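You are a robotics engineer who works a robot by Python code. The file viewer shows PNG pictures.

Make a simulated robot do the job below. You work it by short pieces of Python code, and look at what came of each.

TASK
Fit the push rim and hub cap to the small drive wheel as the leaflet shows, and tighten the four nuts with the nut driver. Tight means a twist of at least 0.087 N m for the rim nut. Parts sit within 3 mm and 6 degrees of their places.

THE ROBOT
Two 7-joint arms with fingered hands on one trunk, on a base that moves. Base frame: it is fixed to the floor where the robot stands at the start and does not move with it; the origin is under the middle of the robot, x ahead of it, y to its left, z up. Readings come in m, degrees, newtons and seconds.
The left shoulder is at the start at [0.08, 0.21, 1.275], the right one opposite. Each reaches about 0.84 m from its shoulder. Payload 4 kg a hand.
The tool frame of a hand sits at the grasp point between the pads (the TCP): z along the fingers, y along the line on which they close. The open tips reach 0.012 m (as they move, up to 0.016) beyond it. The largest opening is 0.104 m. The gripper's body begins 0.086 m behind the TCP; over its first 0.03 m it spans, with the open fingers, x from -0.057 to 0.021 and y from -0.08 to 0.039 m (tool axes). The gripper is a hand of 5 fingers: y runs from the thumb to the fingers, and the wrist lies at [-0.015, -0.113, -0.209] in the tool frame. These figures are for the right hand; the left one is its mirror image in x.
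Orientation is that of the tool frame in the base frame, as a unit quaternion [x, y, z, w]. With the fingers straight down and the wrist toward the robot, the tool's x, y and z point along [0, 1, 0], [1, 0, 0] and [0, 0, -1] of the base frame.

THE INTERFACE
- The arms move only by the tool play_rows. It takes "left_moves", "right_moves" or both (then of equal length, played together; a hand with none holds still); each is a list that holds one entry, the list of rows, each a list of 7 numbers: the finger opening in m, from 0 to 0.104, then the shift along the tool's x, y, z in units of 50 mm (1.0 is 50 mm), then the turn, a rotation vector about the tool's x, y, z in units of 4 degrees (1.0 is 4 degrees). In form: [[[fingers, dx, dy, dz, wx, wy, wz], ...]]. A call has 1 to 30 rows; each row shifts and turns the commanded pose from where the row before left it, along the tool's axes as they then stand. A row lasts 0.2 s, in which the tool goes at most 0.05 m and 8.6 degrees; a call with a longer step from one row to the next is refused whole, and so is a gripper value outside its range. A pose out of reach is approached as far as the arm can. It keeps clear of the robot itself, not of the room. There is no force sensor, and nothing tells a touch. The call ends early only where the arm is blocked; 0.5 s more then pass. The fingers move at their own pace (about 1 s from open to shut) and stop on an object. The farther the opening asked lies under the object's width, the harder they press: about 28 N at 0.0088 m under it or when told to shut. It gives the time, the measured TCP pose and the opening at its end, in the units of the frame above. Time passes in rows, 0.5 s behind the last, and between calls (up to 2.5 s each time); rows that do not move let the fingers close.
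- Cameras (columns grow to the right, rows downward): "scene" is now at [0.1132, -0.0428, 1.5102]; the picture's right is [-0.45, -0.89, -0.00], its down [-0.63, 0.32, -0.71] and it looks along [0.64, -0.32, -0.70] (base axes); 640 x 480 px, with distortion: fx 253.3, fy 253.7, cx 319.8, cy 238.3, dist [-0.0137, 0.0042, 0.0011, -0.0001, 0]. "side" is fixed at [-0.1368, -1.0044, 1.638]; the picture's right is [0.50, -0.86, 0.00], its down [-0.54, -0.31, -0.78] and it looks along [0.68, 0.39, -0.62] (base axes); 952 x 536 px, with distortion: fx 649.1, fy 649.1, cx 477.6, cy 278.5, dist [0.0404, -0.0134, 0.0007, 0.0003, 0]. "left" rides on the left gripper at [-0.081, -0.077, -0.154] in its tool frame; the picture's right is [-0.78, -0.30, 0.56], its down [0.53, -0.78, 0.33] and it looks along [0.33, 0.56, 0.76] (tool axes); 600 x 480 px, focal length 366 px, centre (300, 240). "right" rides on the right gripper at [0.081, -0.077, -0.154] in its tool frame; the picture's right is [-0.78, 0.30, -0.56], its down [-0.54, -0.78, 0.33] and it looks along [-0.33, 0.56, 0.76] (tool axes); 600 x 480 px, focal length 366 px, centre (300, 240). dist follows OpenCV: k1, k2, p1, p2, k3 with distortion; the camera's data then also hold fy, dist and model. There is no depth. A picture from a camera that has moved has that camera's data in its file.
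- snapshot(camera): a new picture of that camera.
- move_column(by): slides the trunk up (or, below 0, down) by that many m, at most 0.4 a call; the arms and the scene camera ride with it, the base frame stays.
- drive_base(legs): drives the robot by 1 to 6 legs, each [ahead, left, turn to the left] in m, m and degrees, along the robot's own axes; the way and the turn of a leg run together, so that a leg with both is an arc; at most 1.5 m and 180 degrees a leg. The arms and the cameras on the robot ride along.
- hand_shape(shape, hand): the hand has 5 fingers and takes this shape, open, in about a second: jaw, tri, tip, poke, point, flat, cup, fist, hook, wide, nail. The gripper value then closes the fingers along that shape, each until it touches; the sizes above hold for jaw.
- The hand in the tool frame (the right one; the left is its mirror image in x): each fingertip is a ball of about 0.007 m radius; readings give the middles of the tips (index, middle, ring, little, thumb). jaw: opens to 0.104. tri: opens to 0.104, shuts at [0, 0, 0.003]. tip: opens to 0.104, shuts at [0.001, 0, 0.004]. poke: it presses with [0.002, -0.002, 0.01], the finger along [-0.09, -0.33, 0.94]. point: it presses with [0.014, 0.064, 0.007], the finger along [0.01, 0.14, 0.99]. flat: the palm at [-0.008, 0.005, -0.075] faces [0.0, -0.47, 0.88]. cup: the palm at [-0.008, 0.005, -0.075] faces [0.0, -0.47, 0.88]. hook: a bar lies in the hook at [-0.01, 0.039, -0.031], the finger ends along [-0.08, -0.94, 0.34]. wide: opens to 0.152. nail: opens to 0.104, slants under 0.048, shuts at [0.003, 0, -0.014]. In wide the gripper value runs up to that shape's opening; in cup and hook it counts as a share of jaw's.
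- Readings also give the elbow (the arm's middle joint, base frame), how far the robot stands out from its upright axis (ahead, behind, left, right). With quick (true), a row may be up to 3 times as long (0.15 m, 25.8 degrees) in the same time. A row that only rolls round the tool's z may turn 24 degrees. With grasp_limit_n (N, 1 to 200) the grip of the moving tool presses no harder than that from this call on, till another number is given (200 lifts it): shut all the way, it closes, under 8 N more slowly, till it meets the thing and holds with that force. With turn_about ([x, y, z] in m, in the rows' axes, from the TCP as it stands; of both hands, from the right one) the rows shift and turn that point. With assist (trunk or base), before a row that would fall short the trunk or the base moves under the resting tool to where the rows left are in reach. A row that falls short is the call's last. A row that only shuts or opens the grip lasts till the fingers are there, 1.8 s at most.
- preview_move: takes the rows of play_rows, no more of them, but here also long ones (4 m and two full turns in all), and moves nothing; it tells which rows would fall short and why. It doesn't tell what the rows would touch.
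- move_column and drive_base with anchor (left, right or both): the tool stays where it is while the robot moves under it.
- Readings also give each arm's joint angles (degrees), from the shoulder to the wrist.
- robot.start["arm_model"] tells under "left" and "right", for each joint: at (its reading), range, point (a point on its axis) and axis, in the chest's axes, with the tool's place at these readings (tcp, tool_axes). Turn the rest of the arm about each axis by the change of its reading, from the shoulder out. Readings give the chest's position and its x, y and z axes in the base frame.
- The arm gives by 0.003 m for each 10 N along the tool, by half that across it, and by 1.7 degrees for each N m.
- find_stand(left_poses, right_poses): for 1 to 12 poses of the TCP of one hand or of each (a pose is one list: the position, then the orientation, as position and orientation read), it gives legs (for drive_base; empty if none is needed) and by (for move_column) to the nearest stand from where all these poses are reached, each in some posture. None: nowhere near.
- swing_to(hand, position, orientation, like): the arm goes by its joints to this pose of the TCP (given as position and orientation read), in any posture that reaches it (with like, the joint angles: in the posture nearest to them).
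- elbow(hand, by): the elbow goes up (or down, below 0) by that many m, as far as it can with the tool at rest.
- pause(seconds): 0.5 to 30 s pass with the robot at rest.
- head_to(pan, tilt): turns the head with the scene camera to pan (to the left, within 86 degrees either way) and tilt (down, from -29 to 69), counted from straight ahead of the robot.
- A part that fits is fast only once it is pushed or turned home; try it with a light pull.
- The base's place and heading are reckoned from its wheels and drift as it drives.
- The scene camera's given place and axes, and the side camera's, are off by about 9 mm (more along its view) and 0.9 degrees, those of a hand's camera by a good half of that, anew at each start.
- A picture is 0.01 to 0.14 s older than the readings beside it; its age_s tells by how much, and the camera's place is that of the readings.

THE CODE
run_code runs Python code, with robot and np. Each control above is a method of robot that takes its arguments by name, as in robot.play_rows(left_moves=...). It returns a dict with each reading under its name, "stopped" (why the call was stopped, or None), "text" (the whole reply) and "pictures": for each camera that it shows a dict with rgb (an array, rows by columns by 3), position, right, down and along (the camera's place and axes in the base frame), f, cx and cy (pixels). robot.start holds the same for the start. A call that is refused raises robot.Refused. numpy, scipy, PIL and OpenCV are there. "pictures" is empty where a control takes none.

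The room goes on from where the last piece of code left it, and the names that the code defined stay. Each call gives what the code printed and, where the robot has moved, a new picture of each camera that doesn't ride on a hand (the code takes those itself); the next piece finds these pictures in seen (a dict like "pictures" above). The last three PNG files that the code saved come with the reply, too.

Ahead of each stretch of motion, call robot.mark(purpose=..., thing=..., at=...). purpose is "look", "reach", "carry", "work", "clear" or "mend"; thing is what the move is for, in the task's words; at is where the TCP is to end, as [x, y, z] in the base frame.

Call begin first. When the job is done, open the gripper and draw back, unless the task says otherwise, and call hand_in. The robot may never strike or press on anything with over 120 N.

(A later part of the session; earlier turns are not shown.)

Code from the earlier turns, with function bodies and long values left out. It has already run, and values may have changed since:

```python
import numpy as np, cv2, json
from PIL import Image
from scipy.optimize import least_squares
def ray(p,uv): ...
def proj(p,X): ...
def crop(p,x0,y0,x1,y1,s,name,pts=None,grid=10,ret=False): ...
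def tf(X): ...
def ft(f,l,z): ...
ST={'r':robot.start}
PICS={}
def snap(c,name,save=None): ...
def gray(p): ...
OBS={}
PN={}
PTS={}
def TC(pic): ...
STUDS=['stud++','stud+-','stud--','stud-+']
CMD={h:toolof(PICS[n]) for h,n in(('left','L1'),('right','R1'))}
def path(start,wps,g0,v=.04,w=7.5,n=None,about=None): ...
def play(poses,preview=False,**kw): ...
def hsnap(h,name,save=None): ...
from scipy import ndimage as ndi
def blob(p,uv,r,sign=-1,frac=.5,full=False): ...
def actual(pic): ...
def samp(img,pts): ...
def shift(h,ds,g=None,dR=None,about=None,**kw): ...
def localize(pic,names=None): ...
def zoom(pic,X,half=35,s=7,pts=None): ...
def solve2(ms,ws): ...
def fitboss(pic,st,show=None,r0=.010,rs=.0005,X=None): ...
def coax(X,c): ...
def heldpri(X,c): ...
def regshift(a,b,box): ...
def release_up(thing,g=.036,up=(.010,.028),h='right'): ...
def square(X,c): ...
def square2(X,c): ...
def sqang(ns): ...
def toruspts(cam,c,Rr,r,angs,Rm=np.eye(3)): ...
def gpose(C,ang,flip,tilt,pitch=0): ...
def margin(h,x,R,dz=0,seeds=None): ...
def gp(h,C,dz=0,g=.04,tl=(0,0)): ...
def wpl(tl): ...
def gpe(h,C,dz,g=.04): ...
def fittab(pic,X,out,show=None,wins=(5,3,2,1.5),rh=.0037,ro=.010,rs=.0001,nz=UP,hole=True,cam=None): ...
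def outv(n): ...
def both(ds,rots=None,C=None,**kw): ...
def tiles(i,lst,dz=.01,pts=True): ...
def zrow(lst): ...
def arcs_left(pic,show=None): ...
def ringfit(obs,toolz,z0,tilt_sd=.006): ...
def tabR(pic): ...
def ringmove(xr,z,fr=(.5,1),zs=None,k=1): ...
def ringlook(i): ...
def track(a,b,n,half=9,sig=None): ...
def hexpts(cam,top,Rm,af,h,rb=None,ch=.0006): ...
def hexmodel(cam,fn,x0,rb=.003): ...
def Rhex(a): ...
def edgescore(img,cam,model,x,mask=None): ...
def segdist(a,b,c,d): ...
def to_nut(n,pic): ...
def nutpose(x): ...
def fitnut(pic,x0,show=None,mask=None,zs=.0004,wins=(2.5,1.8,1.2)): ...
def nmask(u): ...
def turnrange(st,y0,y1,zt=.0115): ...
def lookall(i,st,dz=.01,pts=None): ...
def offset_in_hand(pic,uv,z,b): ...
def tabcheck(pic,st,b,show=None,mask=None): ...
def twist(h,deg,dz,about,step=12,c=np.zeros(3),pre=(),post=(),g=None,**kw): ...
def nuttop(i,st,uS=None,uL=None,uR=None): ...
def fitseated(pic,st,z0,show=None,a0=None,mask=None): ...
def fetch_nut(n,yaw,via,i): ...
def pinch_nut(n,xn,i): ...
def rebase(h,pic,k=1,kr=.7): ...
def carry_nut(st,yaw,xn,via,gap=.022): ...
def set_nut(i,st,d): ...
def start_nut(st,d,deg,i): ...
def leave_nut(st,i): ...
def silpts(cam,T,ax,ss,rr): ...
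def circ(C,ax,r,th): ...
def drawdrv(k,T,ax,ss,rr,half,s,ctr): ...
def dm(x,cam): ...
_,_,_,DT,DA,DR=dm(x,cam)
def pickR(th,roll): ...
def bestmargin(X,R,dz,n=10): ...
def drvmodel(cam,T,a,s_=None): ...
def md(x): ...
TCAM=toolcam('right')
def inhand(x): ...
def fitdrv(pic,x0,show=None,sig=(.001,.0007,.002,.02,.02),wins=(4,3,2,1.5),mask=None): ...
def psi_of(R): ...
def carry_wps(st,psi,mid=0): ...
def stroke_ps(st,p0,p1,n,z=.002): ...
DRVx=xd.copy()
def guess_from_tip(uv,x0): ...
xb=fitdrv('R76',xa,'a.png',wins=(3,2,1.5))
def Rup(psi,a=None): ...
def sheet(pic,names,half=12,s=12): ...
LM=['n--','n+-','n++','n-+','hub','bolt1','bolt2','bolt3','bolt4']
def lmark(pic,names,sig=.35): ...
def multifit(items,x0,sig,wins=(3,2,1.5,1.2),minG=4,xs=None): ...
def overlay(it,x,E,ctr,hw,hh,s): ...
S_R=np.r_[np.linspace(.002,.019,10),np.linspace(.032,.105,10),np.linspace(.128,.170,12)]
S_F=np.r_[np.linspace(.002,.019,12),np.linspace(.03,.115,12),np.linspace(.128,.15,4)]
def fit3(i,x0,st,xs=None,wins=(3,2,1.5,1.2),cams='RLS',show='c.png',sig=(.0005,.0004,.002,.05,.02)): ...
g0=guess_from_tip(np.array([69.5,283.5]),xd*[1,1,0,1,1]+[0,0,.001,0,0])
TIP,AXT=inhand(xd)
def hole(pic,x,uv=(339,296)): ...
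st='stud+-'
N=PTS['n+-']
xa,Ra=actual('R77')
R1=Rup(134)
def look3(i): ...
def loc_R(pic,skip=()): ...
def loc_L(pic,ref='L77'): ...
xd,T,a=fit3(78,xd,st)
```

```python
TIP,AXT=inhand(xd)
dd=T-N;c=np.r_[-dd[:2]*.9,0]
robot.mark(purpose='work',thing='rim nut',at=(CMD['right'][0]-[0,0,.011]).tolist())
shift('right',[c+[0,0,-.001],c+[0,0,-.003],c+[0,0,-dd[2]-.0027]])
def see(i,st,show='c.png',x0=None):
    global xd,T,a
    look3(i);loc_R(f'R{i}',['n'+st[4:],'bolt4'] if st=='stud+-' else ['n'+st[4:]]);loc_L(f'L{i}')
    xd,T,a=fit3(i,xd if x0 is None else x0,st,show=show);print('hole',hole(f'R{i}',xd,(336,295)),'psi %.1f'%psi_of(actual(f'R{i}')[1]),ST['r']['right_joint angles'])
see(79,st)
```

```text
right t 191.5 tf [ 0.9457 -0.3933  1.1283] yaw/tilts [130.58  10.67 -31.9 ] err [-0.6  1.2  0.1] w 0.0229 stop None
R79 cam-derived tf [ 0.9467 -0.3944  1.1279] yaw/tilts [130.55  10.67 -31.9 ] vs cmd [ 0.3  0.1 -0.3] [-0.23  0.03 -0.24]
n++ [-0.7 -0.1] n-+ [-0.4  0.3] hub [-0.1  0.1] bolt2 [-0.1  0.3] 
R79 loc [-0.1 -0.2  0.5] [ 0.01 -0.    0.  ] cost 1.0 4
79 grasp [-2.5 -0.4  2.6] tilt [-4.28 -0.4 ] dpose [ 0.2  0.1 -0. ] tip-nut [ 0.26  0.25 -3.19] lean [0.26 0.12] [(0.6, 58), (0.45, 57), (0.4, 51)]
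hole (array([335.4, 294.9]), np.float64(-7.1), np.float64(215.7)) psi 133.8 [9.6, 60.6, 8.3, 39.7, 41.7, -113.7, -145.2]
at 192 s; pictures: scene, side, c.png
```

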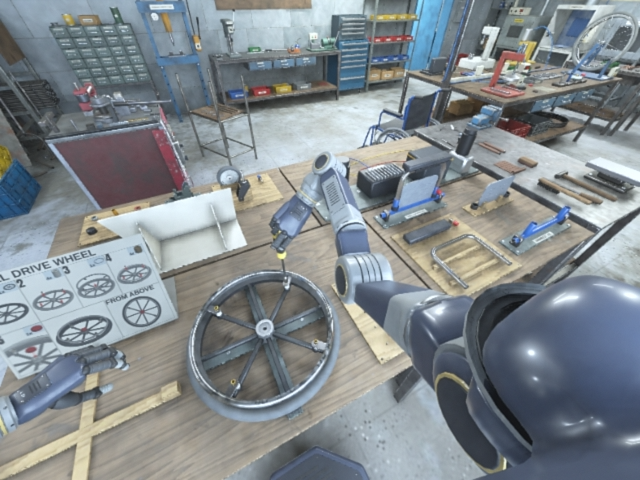

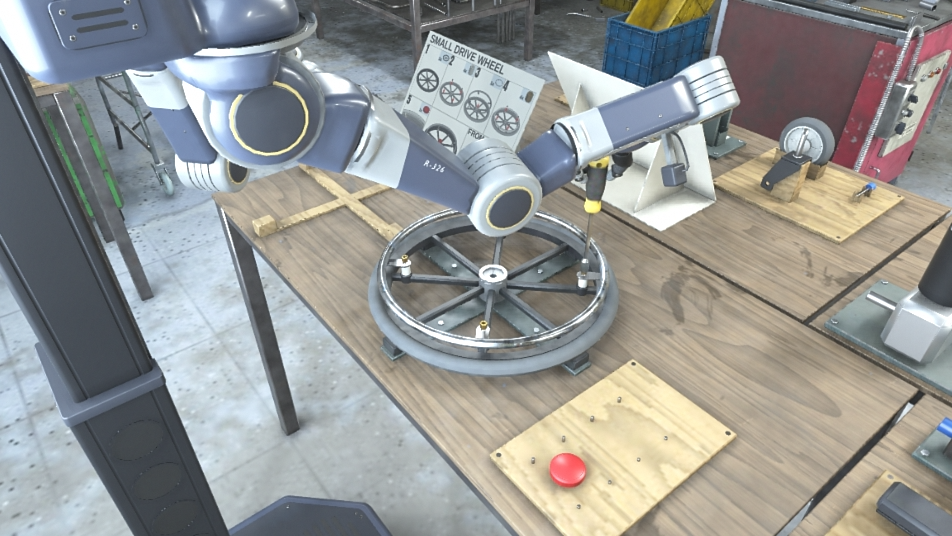

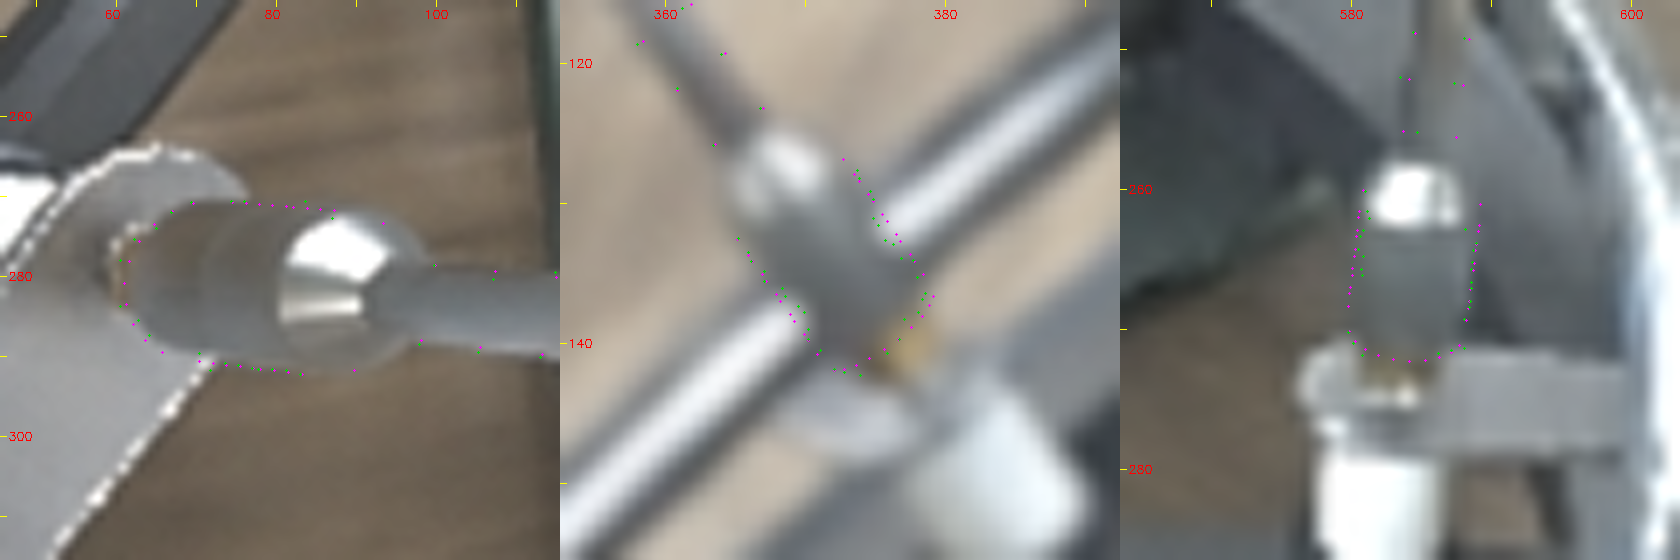

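```python
TIP,AXT=inhand(xd)
def turn_ps(p0,p1,tip0,tip1,step=8.4):
    n=int(np.ceil(abs(p1-p0)/step));wt=np.ones(n+1);wt[0]=wt[-1]=.5;f=np.cumsum(wt)/wt.sum()
    return [(tip0+(tip1-tip0)*k-Rup(p0+(p1-p0)*k)@TIP,Rup(p0+(p1-p0)*k),0) for k in f]
xa,Ra=actual('R79');CMD['right']=(T-Ra@TIP,Ra);p0=psi_of(Ra)
ps=[(N+[0,0,z]-Rup(p0)@TIP,Rup(p0),0) for z in(-.0055,-.0072)]+turn_ps(p0,p0-184,N+[0,0,-.0072],N+[0,0,-.0077])
t=play({'right':ps},True).split('\n')[0];print(len(ps),t)
if t.startswith('every'):
    play({'right':ps});see(80,st)
    Image.fromarray(cv2.resize(PICS['R80']['rgb'],None,fx=1.5,fy=1.5,interpolation=cv2.INTER_CUBIC)).save('a.png')
```

```text
25 every row is in reach
right t 197.8 tf [ 0.9475 -0.3932  1.1257] yaw/tilts [-53.01  10.82 -32.12] err [-2.2 -0.5  1.7] w 0.0225 stop None
R80 cam-derived tf [ 0.9472 -0.3928  1.1251] yaw/tilts [-53.13  10.81 -32.33] vs cmd [-2.5 -0.1  1.1] [-0.12  0.14  0.4 ]

Traceback (most recent call last):
  File "code136", line 9, in <module>
    play({'right':ps});see(80,st)
                       ~~~^^^^^^^
  File "code135", line 7, in see
    look3(i);loc_R(f'R{i}',['n'+st[4:],'bolt4'] if st=='stud+-' else ['n'+st[4:]]);loc_L(f'L{i}')
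             ~~~~~^^^^^^^^^^^^^^^^^^^^^^^^^^^^^^^^^^^^^^^^^^^^^^^^^^^^^^^^^^^^^^^^
  File "code134", line 23, in loc_R
    lmark(pic,names);localize(pic);return names
                     ~~~~~~~~^^^^^
  File "code35", line 13, in localize
    uv=cv2.undistortPoints(np.array([[OBS[(pic,n)][0]] for n in ns]),K(p),D(p))[:,0];sg=np.array([OBS[(pic,n)][1] for n in ns]);X=np.array([PTS[n] for n in ns])
       ~~~~~~~~~~~~~~~~~~~^^^^^^^^^^^^^^^^^^^^^^^^^^^^^^^^^^^^^^^^^^^^^^^^^^^^^
cv2.error: OpenCV(4.12.0) /io/opencv/modules/core/src/matrix_expressions.cpp:24: error: (-5:Bad argument) Matrix operand is an empty matrix. in function 'checkOperandsExist'
at 198 s; pictures: scene, side
```

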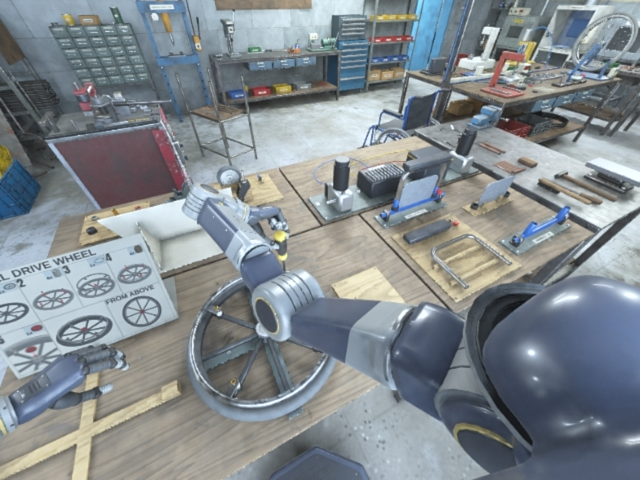

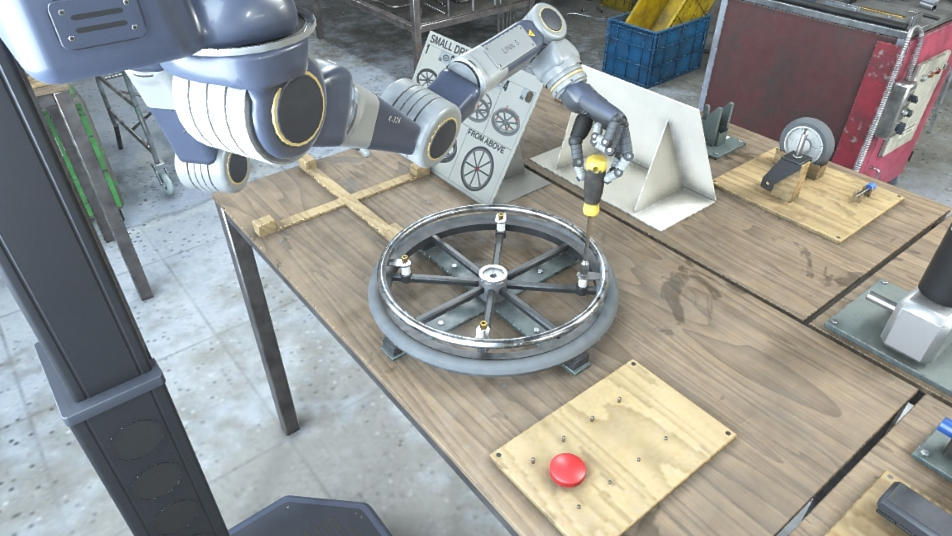

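```python
_loc=localize
def localize(pic,names=None):
    if not any(q==pic and n in PTS for (q,n) in OBS): return
    _loc(pic,names)
def fit3(i,x0,st,xs=None,wins=(3,2,1.5,1.2),cams='RLS',show='c.png',sig=(.0005,.0004,.002,.05,.02)):
    xa,Ra=actual(f'R{i}');sp=.0003 if f'R{i}' in PN else .001
    def W(x): T,a=inhand(x[:5]);return xa+x[5:8]+Ra@T,-Ra@a
    items=[]
    for k in cams:
        if k=='R': items.append((PICS[f'R{i}']['rgb'],TCAM,lambda x:(lambda T,a:drvmodel(TCAM,T,-a,S_R))(*inhand(x[:5])),lambda u:u[:,0]<262,1))
        else: cam=TC(f'{k}{i}');items.append((cam['rgb'],cam,lambda x,cam=cam:drvmodel(cam,*W(x),S_F),None,.6))
    x,sd,rm,E=multifit(items,np.r_[x0,0,0,0],np.r_[sig,[sp]*3],wins,xs=None if xs is None else np.r_[xs,0,0,0])
    T,a=W(x);print(i,'grasp',np.round(x[:3]*1e3,1),'tilt',np.round(np.degrees(x[3:5]),2),'dpose',np.round(tf(x[5:])*1e3,1),'tip-nut',np.round(tf(T-PTS['n'+st[4:]])*1e3,2),'lean',np.round(np.degrees(tf(a)[:2]),2),rm)
    if show:
        ims=[overlay(it,x,e,inhand(x[:5])[0]-inhand(x[:5])[1]*.012 if k=='R' else T+a*.006,*( (35,35,8) if k=='R' else (20,20,14))) for k,it,e in zip(cams,items,E)]
        Image.fromarray(np.hstack(ims)).save(show)
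    return x[:5],T,a
loc_L('L80');xd0=xd.copy();xd,T,a=fit3(80,xd,st,wins=(5,3,2,1.5,1.2));print(hole('R80',xd,(336,295)),ST['r']['right_joint angles'])
Image.fromarray(cv2.resize(PICS['R80']['rgb'],None,fx=1.5,fy=1.5,interpolation=cv2.INTER_CUBIC)).save('a.png')
```

```text
80 grasp [-3.2 -0.7  2. ] tilt [-3.11 -0.03] dpose [-0.3 -0.3 -1.1] tip-nut [-0.07  0.26 -7.11] lean [-1.04 -0.3 ] [(0.41, 69), (0.5, 62), (0.37, 59)]
(array([336., 295.]), np.float64(-3.3), np.float64(214.6)) [-23.6, 67.0, 15.9, 27.7, -63.2, -101.5, 47.7]
at 198 s; pictures: c.png, a.png
```

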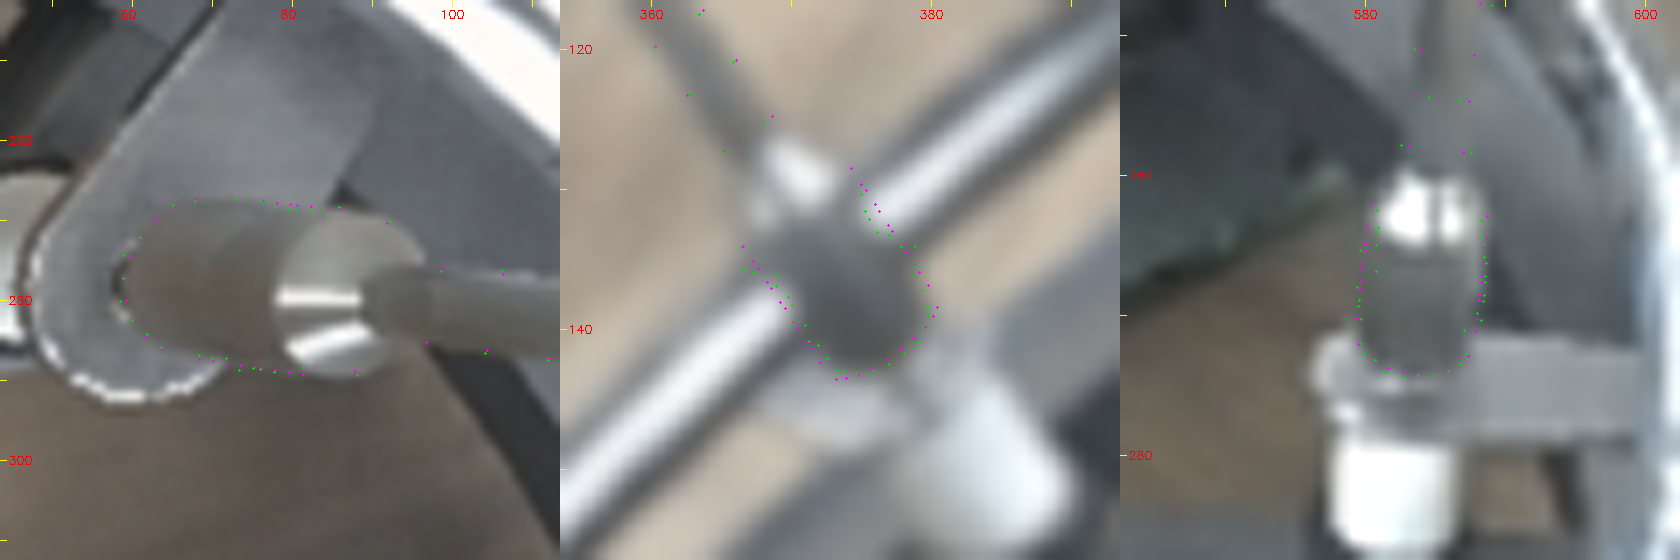

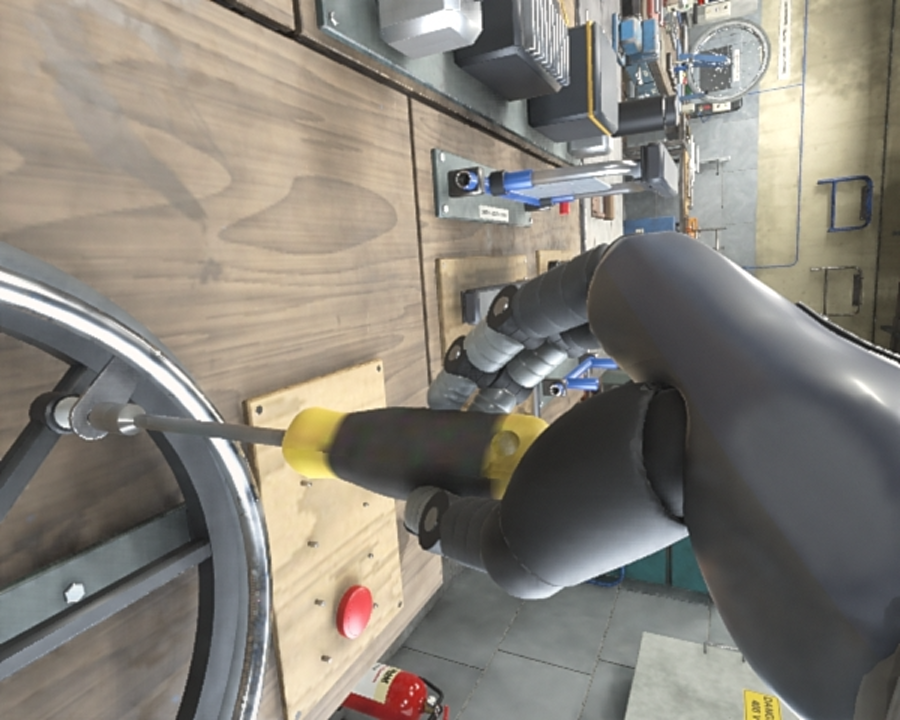

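```python
def back_ps(p0,p1,tip0,tip1,zup,step=15):
    """off the nut, round, and down to the hover"""
    x0,R0_=CMD['right'];ps=[(x0+[0,0,zup*k],R0_,0) for k in(.4,.85)]
    n=int(np.ceil(abs(p1-p0)/step));wt=np.ones(n+2);wt[[0,-1]]=.3;wt[[1,-2]]=.7;f=np.cumsum(wt)/wt.sum();t0=x0+R0_@TIP+[0,0,zup]
    for k in f:
        R=Rup(p0+(p1-p0)*k);t=t0+(tip1-t0)*k;t[2]=t0[2]+(tip1[2]-t0[2])*max(0,(k-.6)/.4);ps.append((t-R@TIP,R,0))
    return ps
xd=xd0.copy();TIP,AXT=inhand(xd)
xa,Ra=actual('R80');CMD['right']=(xa+[0,0,-.001],Ra);p0=psi_of(Ra);print(p0)
robot.mark(purpose='work',thing='rim nut',at=(N+[0,0,.004]-Rup(134)@TIP).tolist())
ps=back_ps(p0,p0+183,N,N+[0,0,.0045],.015)
t=play({'right':ps},True).split('\n')[0];print(len(ps),t)
if t.startswith('every'):
    play({'right':ps},quick=True);see(81,st)
    Image.fromarray(np.vstack([np.hstack([zoom(k+str(i),N-[0,0,.006],h_,s_,[N,N-[0,0,.0104]]) for k,h_,s_ in(('R',20,12),('L',12,20),('S',12,20))]) for i in(78,81)])).save('a.png')
```

```text
-49.84522742013488
17 every row is in reach
right t 202.1 tf [ 0.9465 -0.3951  1.1354] yaw/tilts [129.79  10.8  -32.33] err [ 0.8 -0.1 -0.8] w 0.0224 stop None
R81 cam-derived tf [ 0.9448 -0.3961  1.1364] yaw/tilts [129.74  10.82 -32.44] vs cmd [-0.8 -1.   0.3] [ 0.2  -0.22 -0.11]
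n++ [-0.2 -1.7] n-+ [ 0.2 -1.5] hub [ 0. -2.] bolt2 [ 0.1 -1.8] 
R81 loc [ 1.4 -0.9  0.1] [-0.01 -0.03 -0.02] cost 2.2 4
81 grasp [-2.8 -0.3  4.4] tilt [-5.92 -0.26] dpose [ 0.1  0.2 -0.1] tip-nut [5.15 3.96 3.08] lean [-1.27 -1.47] [(0.49, 55), (0.46, 61), (0.38, 58)]
hole (array([333., 293.]), np.float64(-5.6), np.float64(216.8)) psi 133.0 [9.7, 60.6, 8.8, 41.2, 42.1, -114.2, -144.1]
at 202 s; pictures: scene, side, c.png, a.png
```

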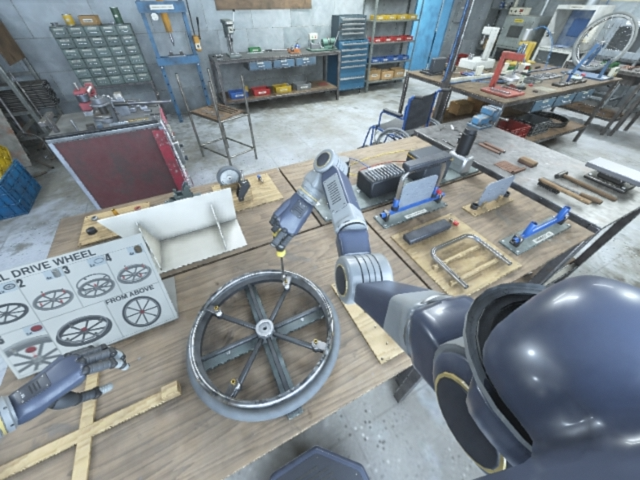

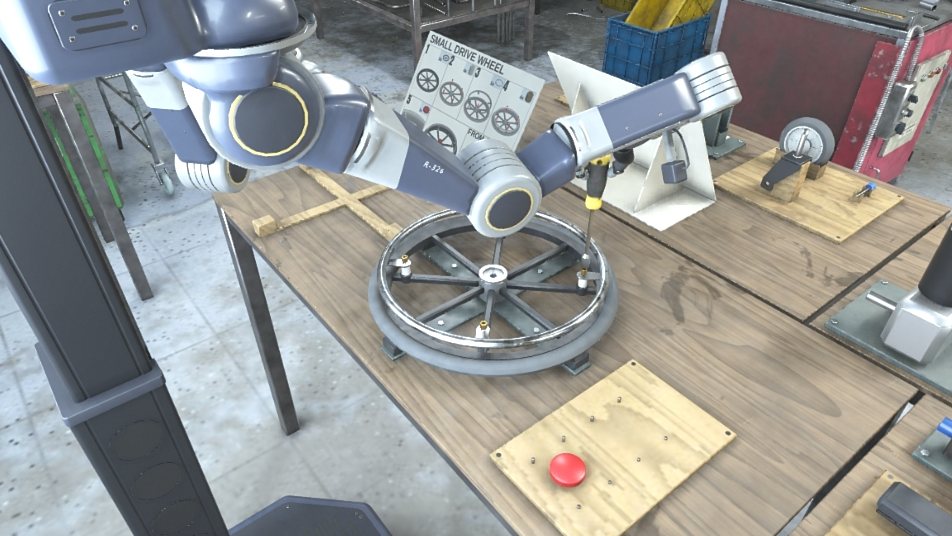

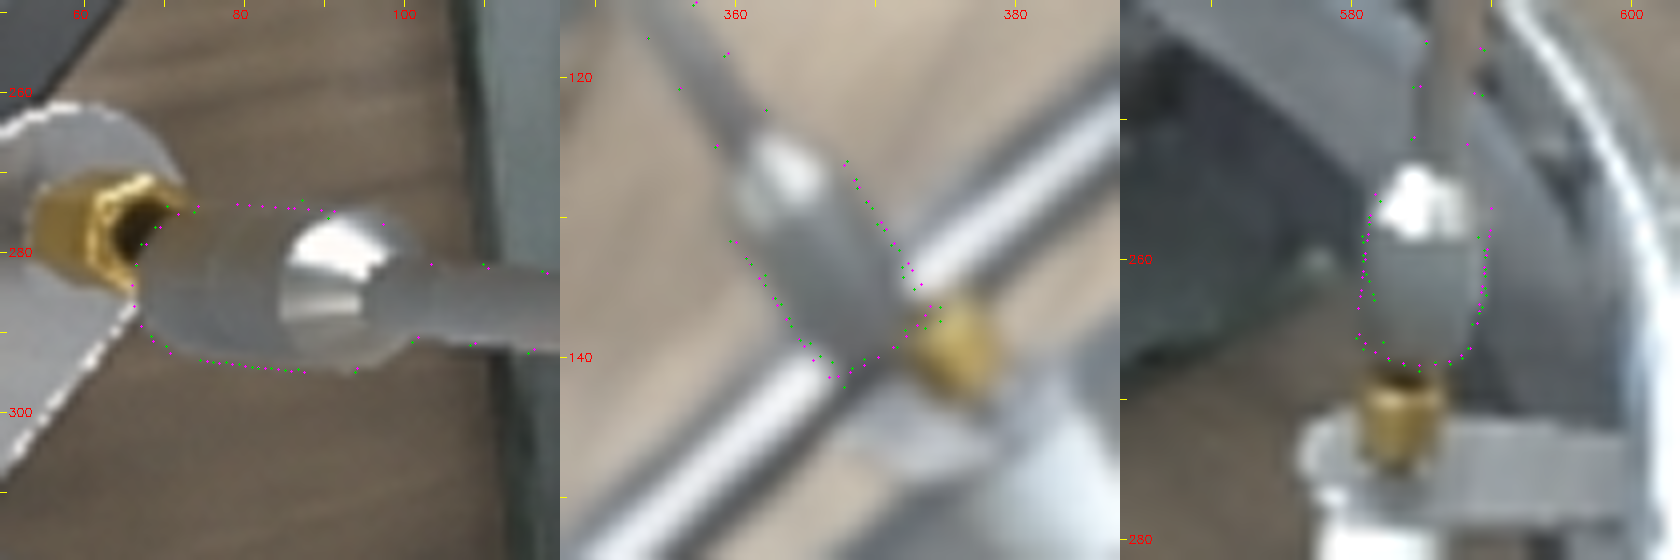

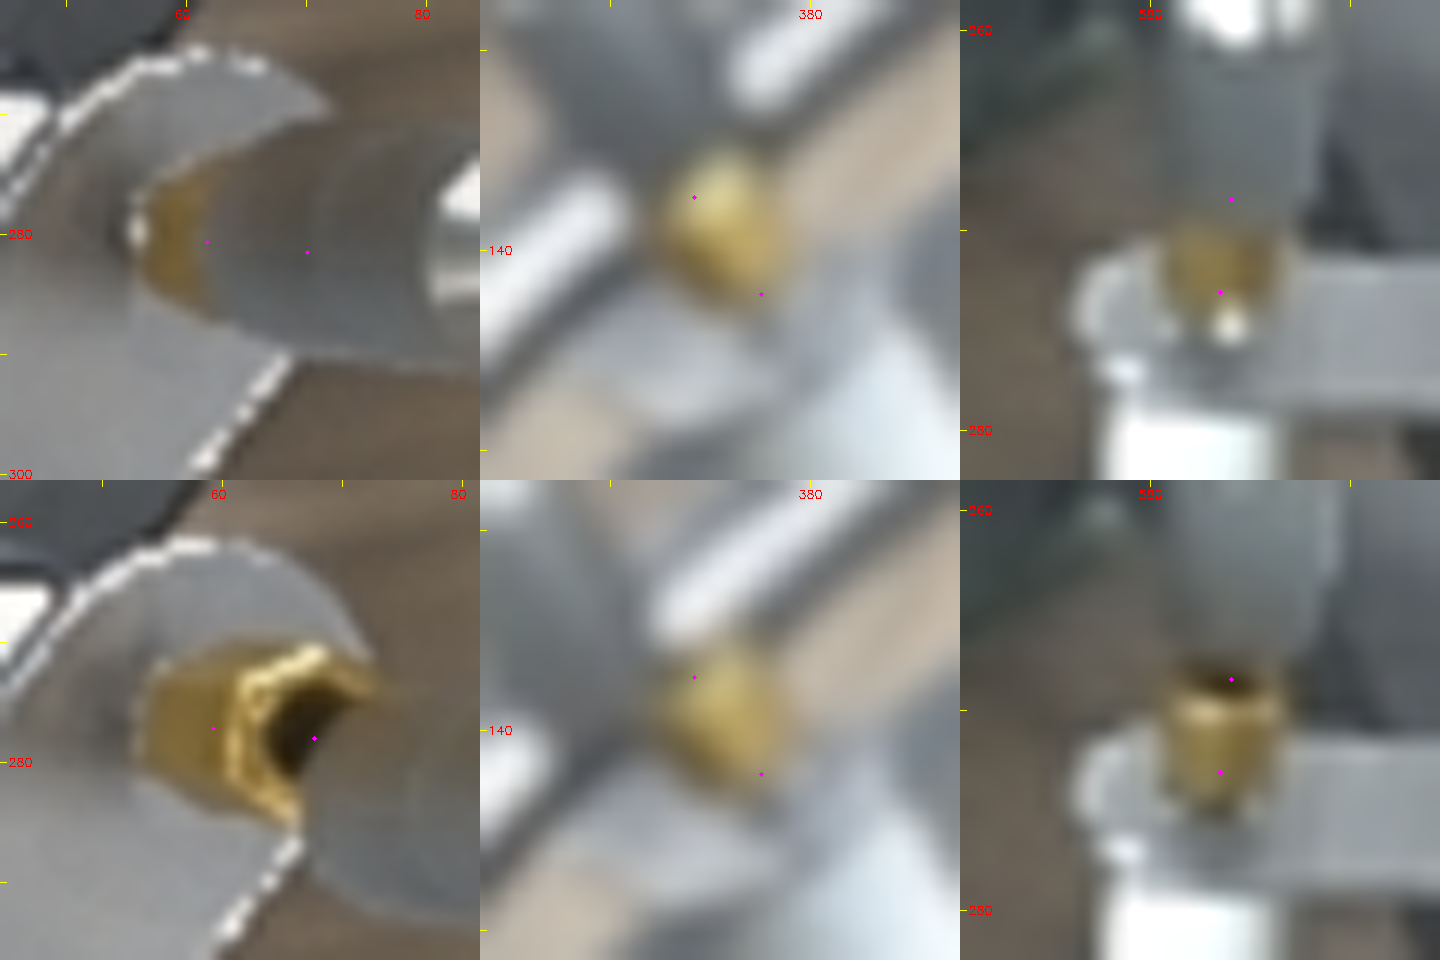

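```python
hsnap('right','R82')
Image.fromarray(np.vstack([crop(PICS[k],50,255,380,345,4,None,ret=True,grid=20) for k in('R77','R79','R80','R81')])).save('a.png')
def yellow(pic):
    g=PICS[pic]['rgb'].astype(np.float32);y=(np.minimum(g[...,0],g[...,1])-g[...,2])/(g[...,0]+g[...,1]+20)*2
    return y
for k in('R74','R76','R77','R78','R79','R80','R81','R82'):
    y=yellow(k)[250:340,170:260];m=y>.22;lab,n=ndi.label(m);j=np.argmax(np.bincount(lab.ravel())[1:])+1;m=ndi.binary_fill_holes(lab==j);vv,uu=np.nonzero(m);print(k,round(uu.mean()+170,1),round(vv.mean()+250,1),m.sum(),uu.min()+170,uu.max()+170)
print(ST['r']['right_fingertips'],ST['r']['right_width'])
```

```text
R82 cam-derived tf [ 0.9449 -0.3961  1.1364] yaw/tilts [129.74  10.82 -32.44] vs cmd [-0.8 -1.   0.2] [ 0.19 -0.22 -0.11]
R74 207.7 293.4 1247 187 233
R76 213.8 297.6 1423 193 237
R77 209.0 295.5 1522 189 232
R78 208.7 294.6 1534 188 231
R79 208.5 294.5 1524 188 231
R80 207.6 294.1 1501 187 232
R81 208.4 295.8 1477 188 231
R82 208.4 295.8 1476 188 231
[[0.0096, 0.0177, 0.0043], [-0.0076, 0.019, 0.0041], [-0.0253, -0.0042, -0.0656], [-0.0378, -0.0065, -0.0701], [0.0017, -0.0221, 0.0027]] 0.0224
at 202 s; pictures: a.png
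```

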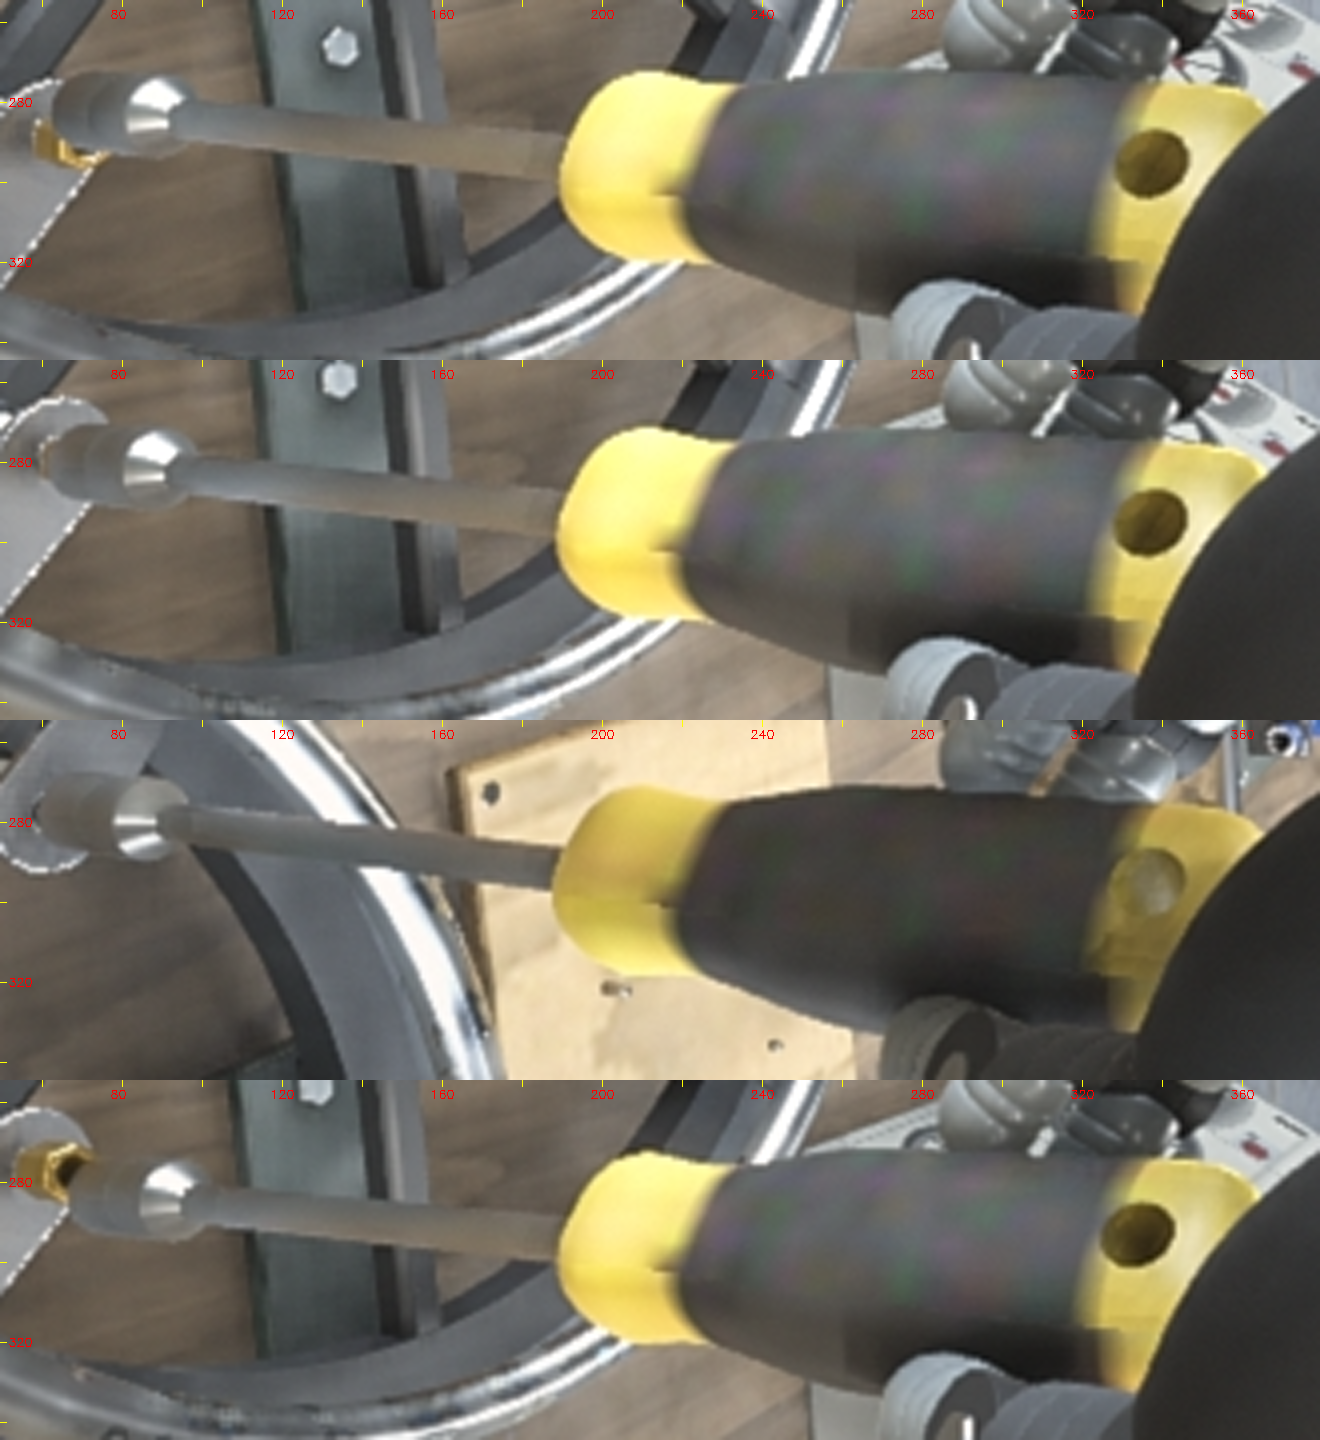

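```python
PITCH=.001;TURNED={s:0. for s in STUDS}
def advance(st,deg):
    TURNED[st]+=deg;PTS['n'+st[4:]][2]-=PITCH*deg/360
advance(st,180);N=PTS['n+-']
def enter(i,st,psi,depth=.003):
    """from the hover seen in picture i: upright, centred, and into the nut"""
    global TIP,AXT
    N=PTS['n'+st[4:]];TIP,AXT=inhand(xd);Ra=actual(f'R{i}')[1];CMD['right']=(T-Ra@TIP,Ra);R1=Rup(psi);h=(T-N)[2];off=np.linalg.norm((T-N)[:2])
    zs=([h] if off>.002 else [])+[min(h,max(.002,h*.6)),.0005,-depth]
    return play({'right':[(N+[0,0,z]-R1@TIP,R1,0) for z in zs]})
robot.mark(purpose='work',thing='rim nut',at=(N-[0,0,.008]-Rup(134)@TIP).tolist())
enter(81,st,133.5);see(83,st)
```

```text
right t 203.3 tf [ 0.944  -0.3944  1.128 ] yaw/tilts [130.46  10.38 -30.34] err [-1.8  0.9 -2.1] w 0.0224 stop None
R83 cam-derived tf [ 0.9432 -0.394   1.1295] yaw/tilts [130.5   10.2  -30.44] vs cmd [-2.6  1.2 -0.6] [ 0.16  0.24 -0.07]
n++ [ 0.4 -2.2] n-+ [ 1.2 -1.5] hub [ 1.3 -2.5] bolt2 [ 1.4 -2.8] 
R83 loc [ 1.4 -2.  -0.2] [-0.04 -0.04 -0.02] cost 5.4 4
83 grasp [-3.  -0.3  3.4] tilt [-6.07 -0.28] dpose [0.4 0.1 0.1] tip-nut [-0.2   0.44 -2.7 ] lean [ 0.11 -0.12] [(0.48, 56), (0.42, 59), (0.38, 56)]
hole (array([333. , 292.8]), np.float64(-4.6), np.float64(215.7)) psi 133.4 [9.4, 61.2, 7.8, 39.6, 41.1, -114.0, -143.9]
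at 203 s; pictures: scene, side, c.png
```

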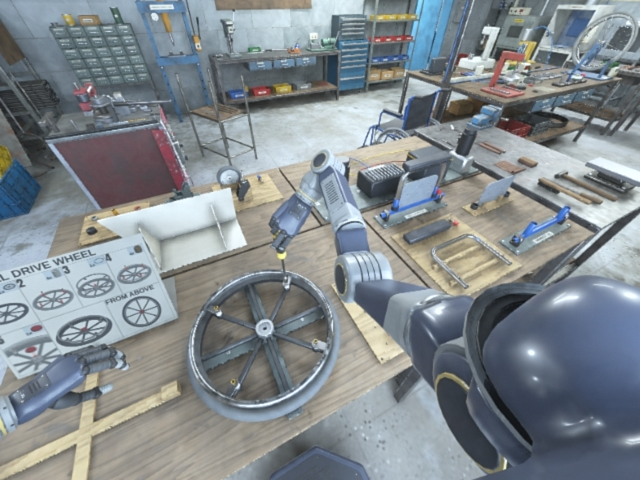

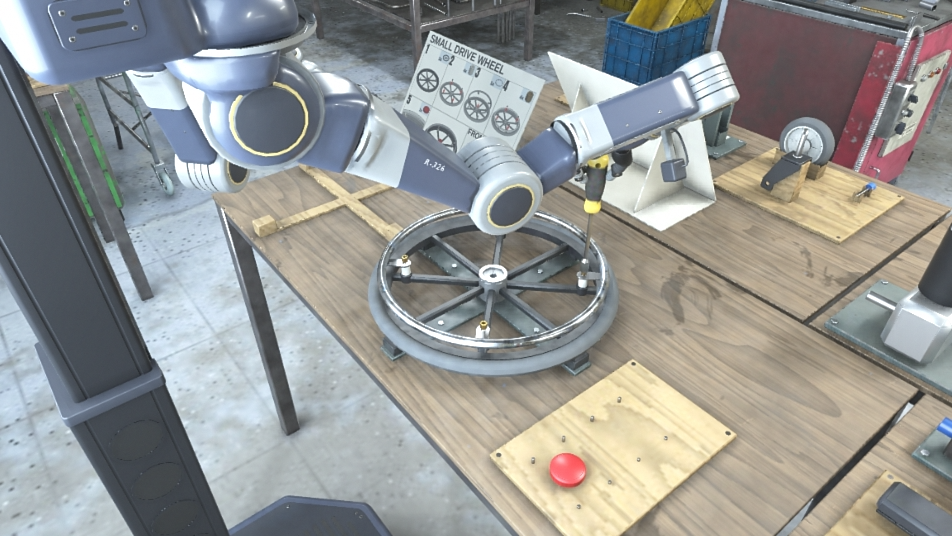

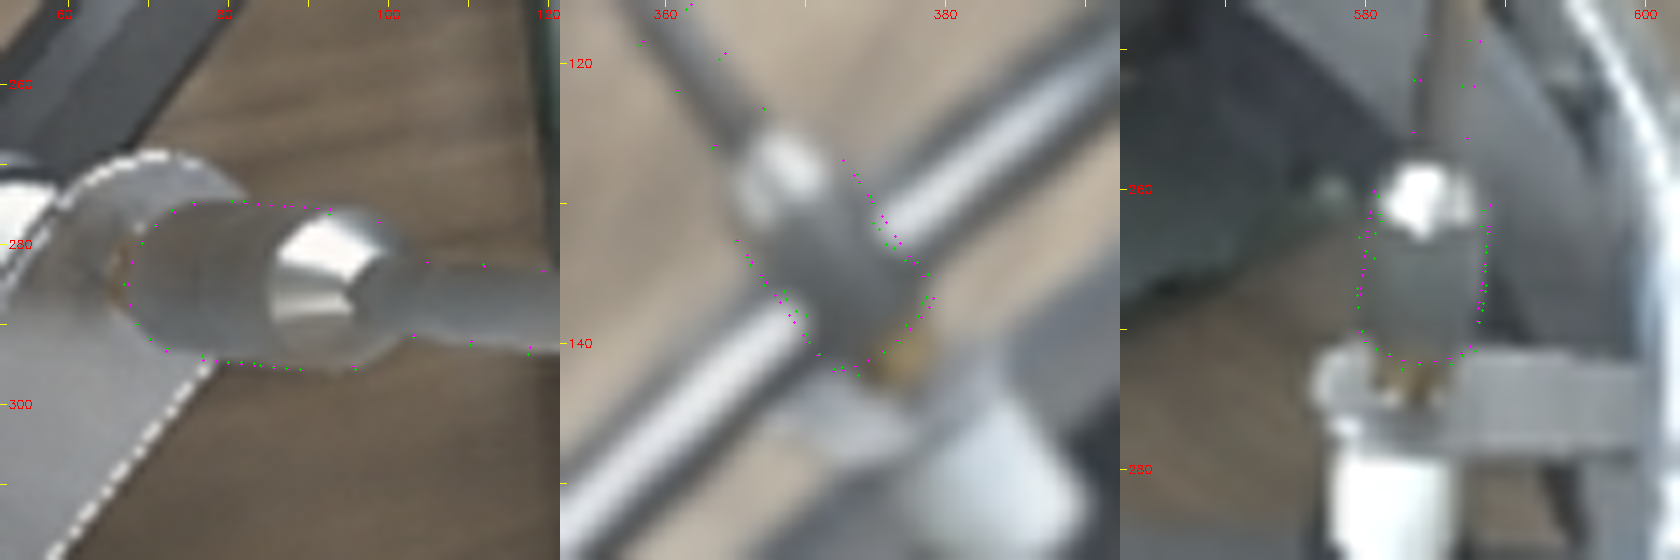

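```python
def stroke(i,st,deg,depth,corr=(0,0),step=8.4,go_=True):
    global TIP,AXT
    N=PTS['n'+st[4:]];TIP,AXT=inhand(xd);Ra=actual(f'R{i}')[1];CMD['right']=(T-Ra@TIP,Ra);p0=psi_of(Ra);h=(T-N)[2]
    if p0<-150: p0+=360
    pre=[(N+[0,0,z]-Rup(p0)@TIP,Rup(p0),0) for z in np.linspace(h,-depth,3)[1:]] if h+depth>.001 else []
    return pre+turn_ps(p0,p0-deg,N+[0,0,-depth],N+ft(corr[0],corr[1],-depth-PITCH*deg/360),step)
ps=stroke(83,st,183,.0105,(.0025,0))
t=play({'right':ps},True).split('\n')[0];print(len(ps),t)
if t.startswith('every'):
    play({'right':ps});advance(st,180);see(84,st)
    Image.fromarray(np.vstack([crop(PICS[k],50,255,380,345,4,None,ret=True,grid=20) for k in('R83','R84')])).save('a.png')
```

```text
25 every row is in reach
right t 209.2 tf [ 0.95   -0.3915  1.1221] yaw/tilts [-52.5   10.11 -30.58] err [-2.4  0.8  1.1] w 0.0224 stop None
R84 cam-derived tf [ 0.9513 -0.3919  1.1208] yaw/tilts [-52.58  10.28 -30.66] vs cmd [-1.   0.4 -0.2] [-0.27  0.14 -0.02]

84 grasp [-3.7 -0.7  2.6] tilt [-5.65 -0.4 ] dpose [-1.5 -0.  -0.9] tip-nut [ -0.11   0.32 -10.91] lean [-0.21 -0.06] [(0.42, 65), (0.54, 60), (0.37, 58)]
hole (array([325.5, 294.8]), np.float64(-6.3), np.float64(211.1)) psi -49.6 [-24.0, 66.3, 17.1, 28.9, -63.5, -100.2, 48.1]
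at 209 s; pictures: scene, side, c.png, a.png
```

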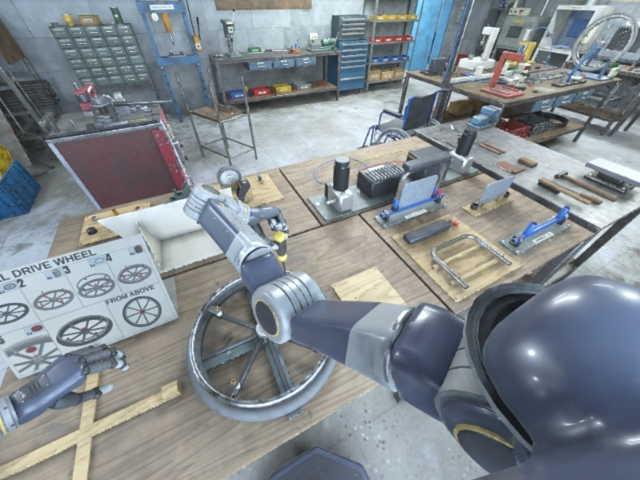

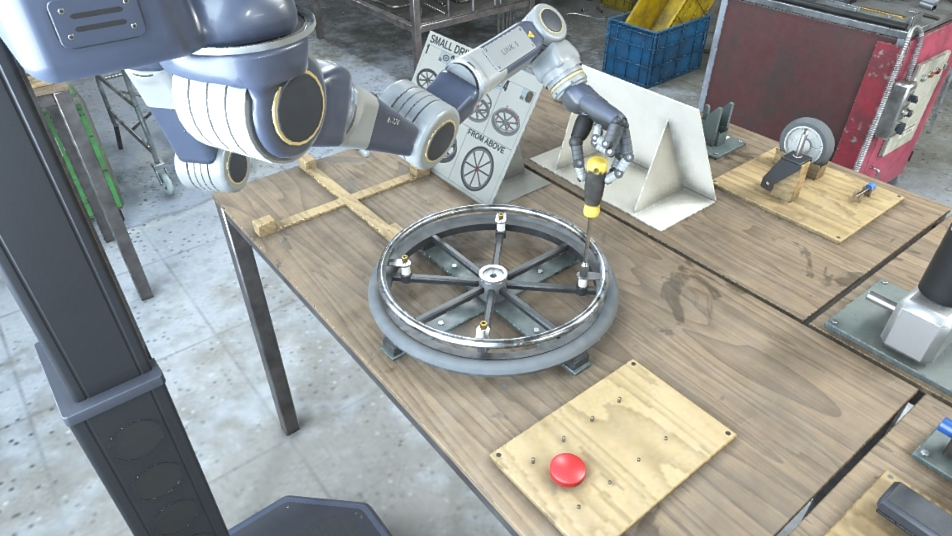

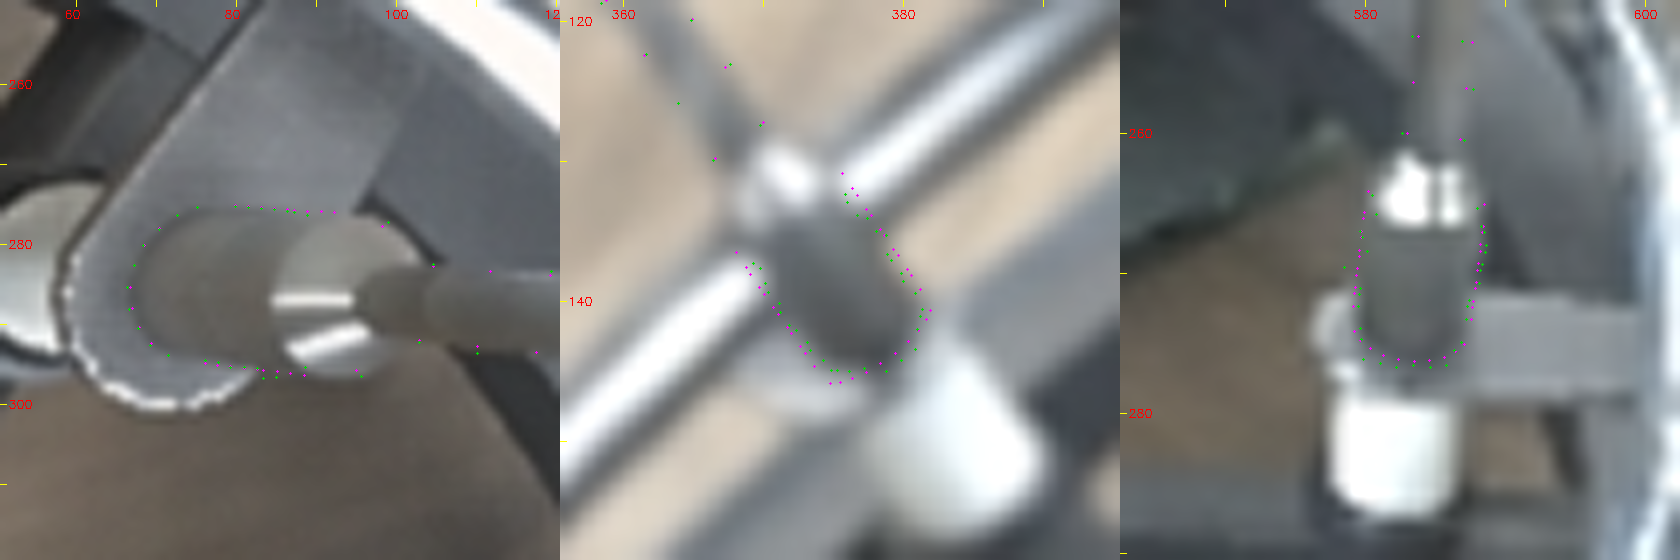

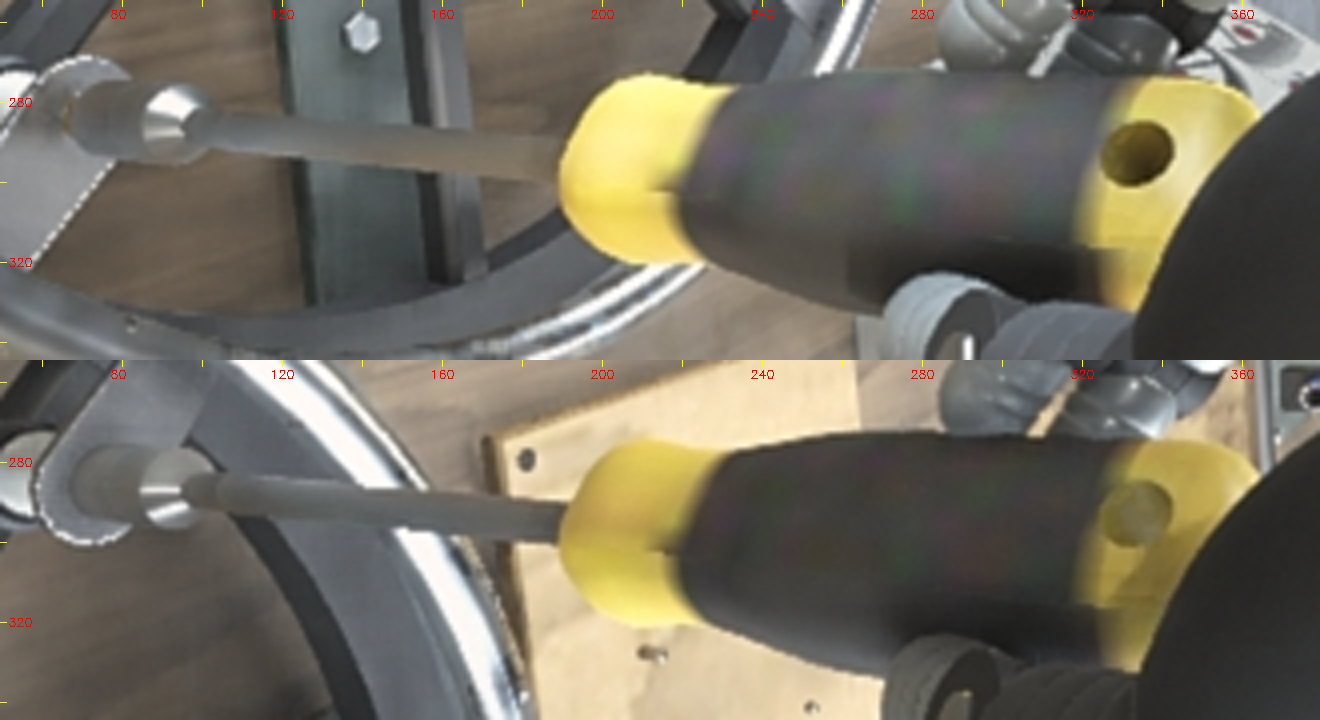

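```python
xd=xd*[0,0,0,1,1]+[-.003,-.0004,.0034,0,0];xd[3:]=np.radians([-6.0,-.3]);TIP,AXT=inhand(xd)
Ra=actual('R84')[1];CMD['right']=(N+[0,0,-.0109]-Ra@TIP,Ra);p0=psi_of(Ra)
robot.mark(purpose='work',thing='rim nut',at=(N+[0,0,.004]-Rup(134)@TIP).tolist())
ps=back_ps(p0,p0+183,N,N+ft(-.0025,0,.004),.018)
t=play({'right':ps},True).split('\n')[0];print(len(ps),t)
if t.startswith('every'):
    play({'right':ps},quick=True);see(85,st)
    Image.fromarray(np.vstack([np.hstack([zoom(k+str(i),N-[0,0,.006],h_,s_,[N,N-[0,0,.0104]]) for k,h_,s_ in(('R',20,12),('L',12,20),('S',12,20))]) for i in(81,85)])).save('a.png')
```

```text
17 every row is in reach
right t 213.8 tf [ 0.944  -0.3953  1.1363] yaw/tilts [130.41  10.09 -30.8 ] err [ 1.1 -0.   0.8] w 0.0227 stop None
R85 cam-derived tf [ 0.9449 -0.3965  1.1349] yaw/tilts [130.43  10.26 -30.74] vs cmd [ 1.9 -1.1 -0.7] [ 0.31 -0.12  0.03]
n++ [-1.3 -0.4] n-+ [-1.   0.2] hub [-1.  -0.2] bolt2 [-0.7 -0.4] 
R85 loc [ 0.2 -0.2  1.3] [ 0.03 -0.01  0.  ] cost 2.0 4
85 grasp [-3.3 -0.5  4.3] tilt [-6.68 -0.53] dpose [ 0.5 -0.2 -0.2] tip-nut [2.62 0.83 3.66] lean [-0.65 -0.65] [(0.47, 64), (0.45, 55), (0.39, 57)]
hole (array([331., 292.]), np.float64(-3.5), np.float64(215.8)) psi 133.4 [9.2, 61.6, 9.3, 40.0, 40.2, -115.0, -143.8]
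at 214 s; pictures: scene, side, c.png, a.png
```

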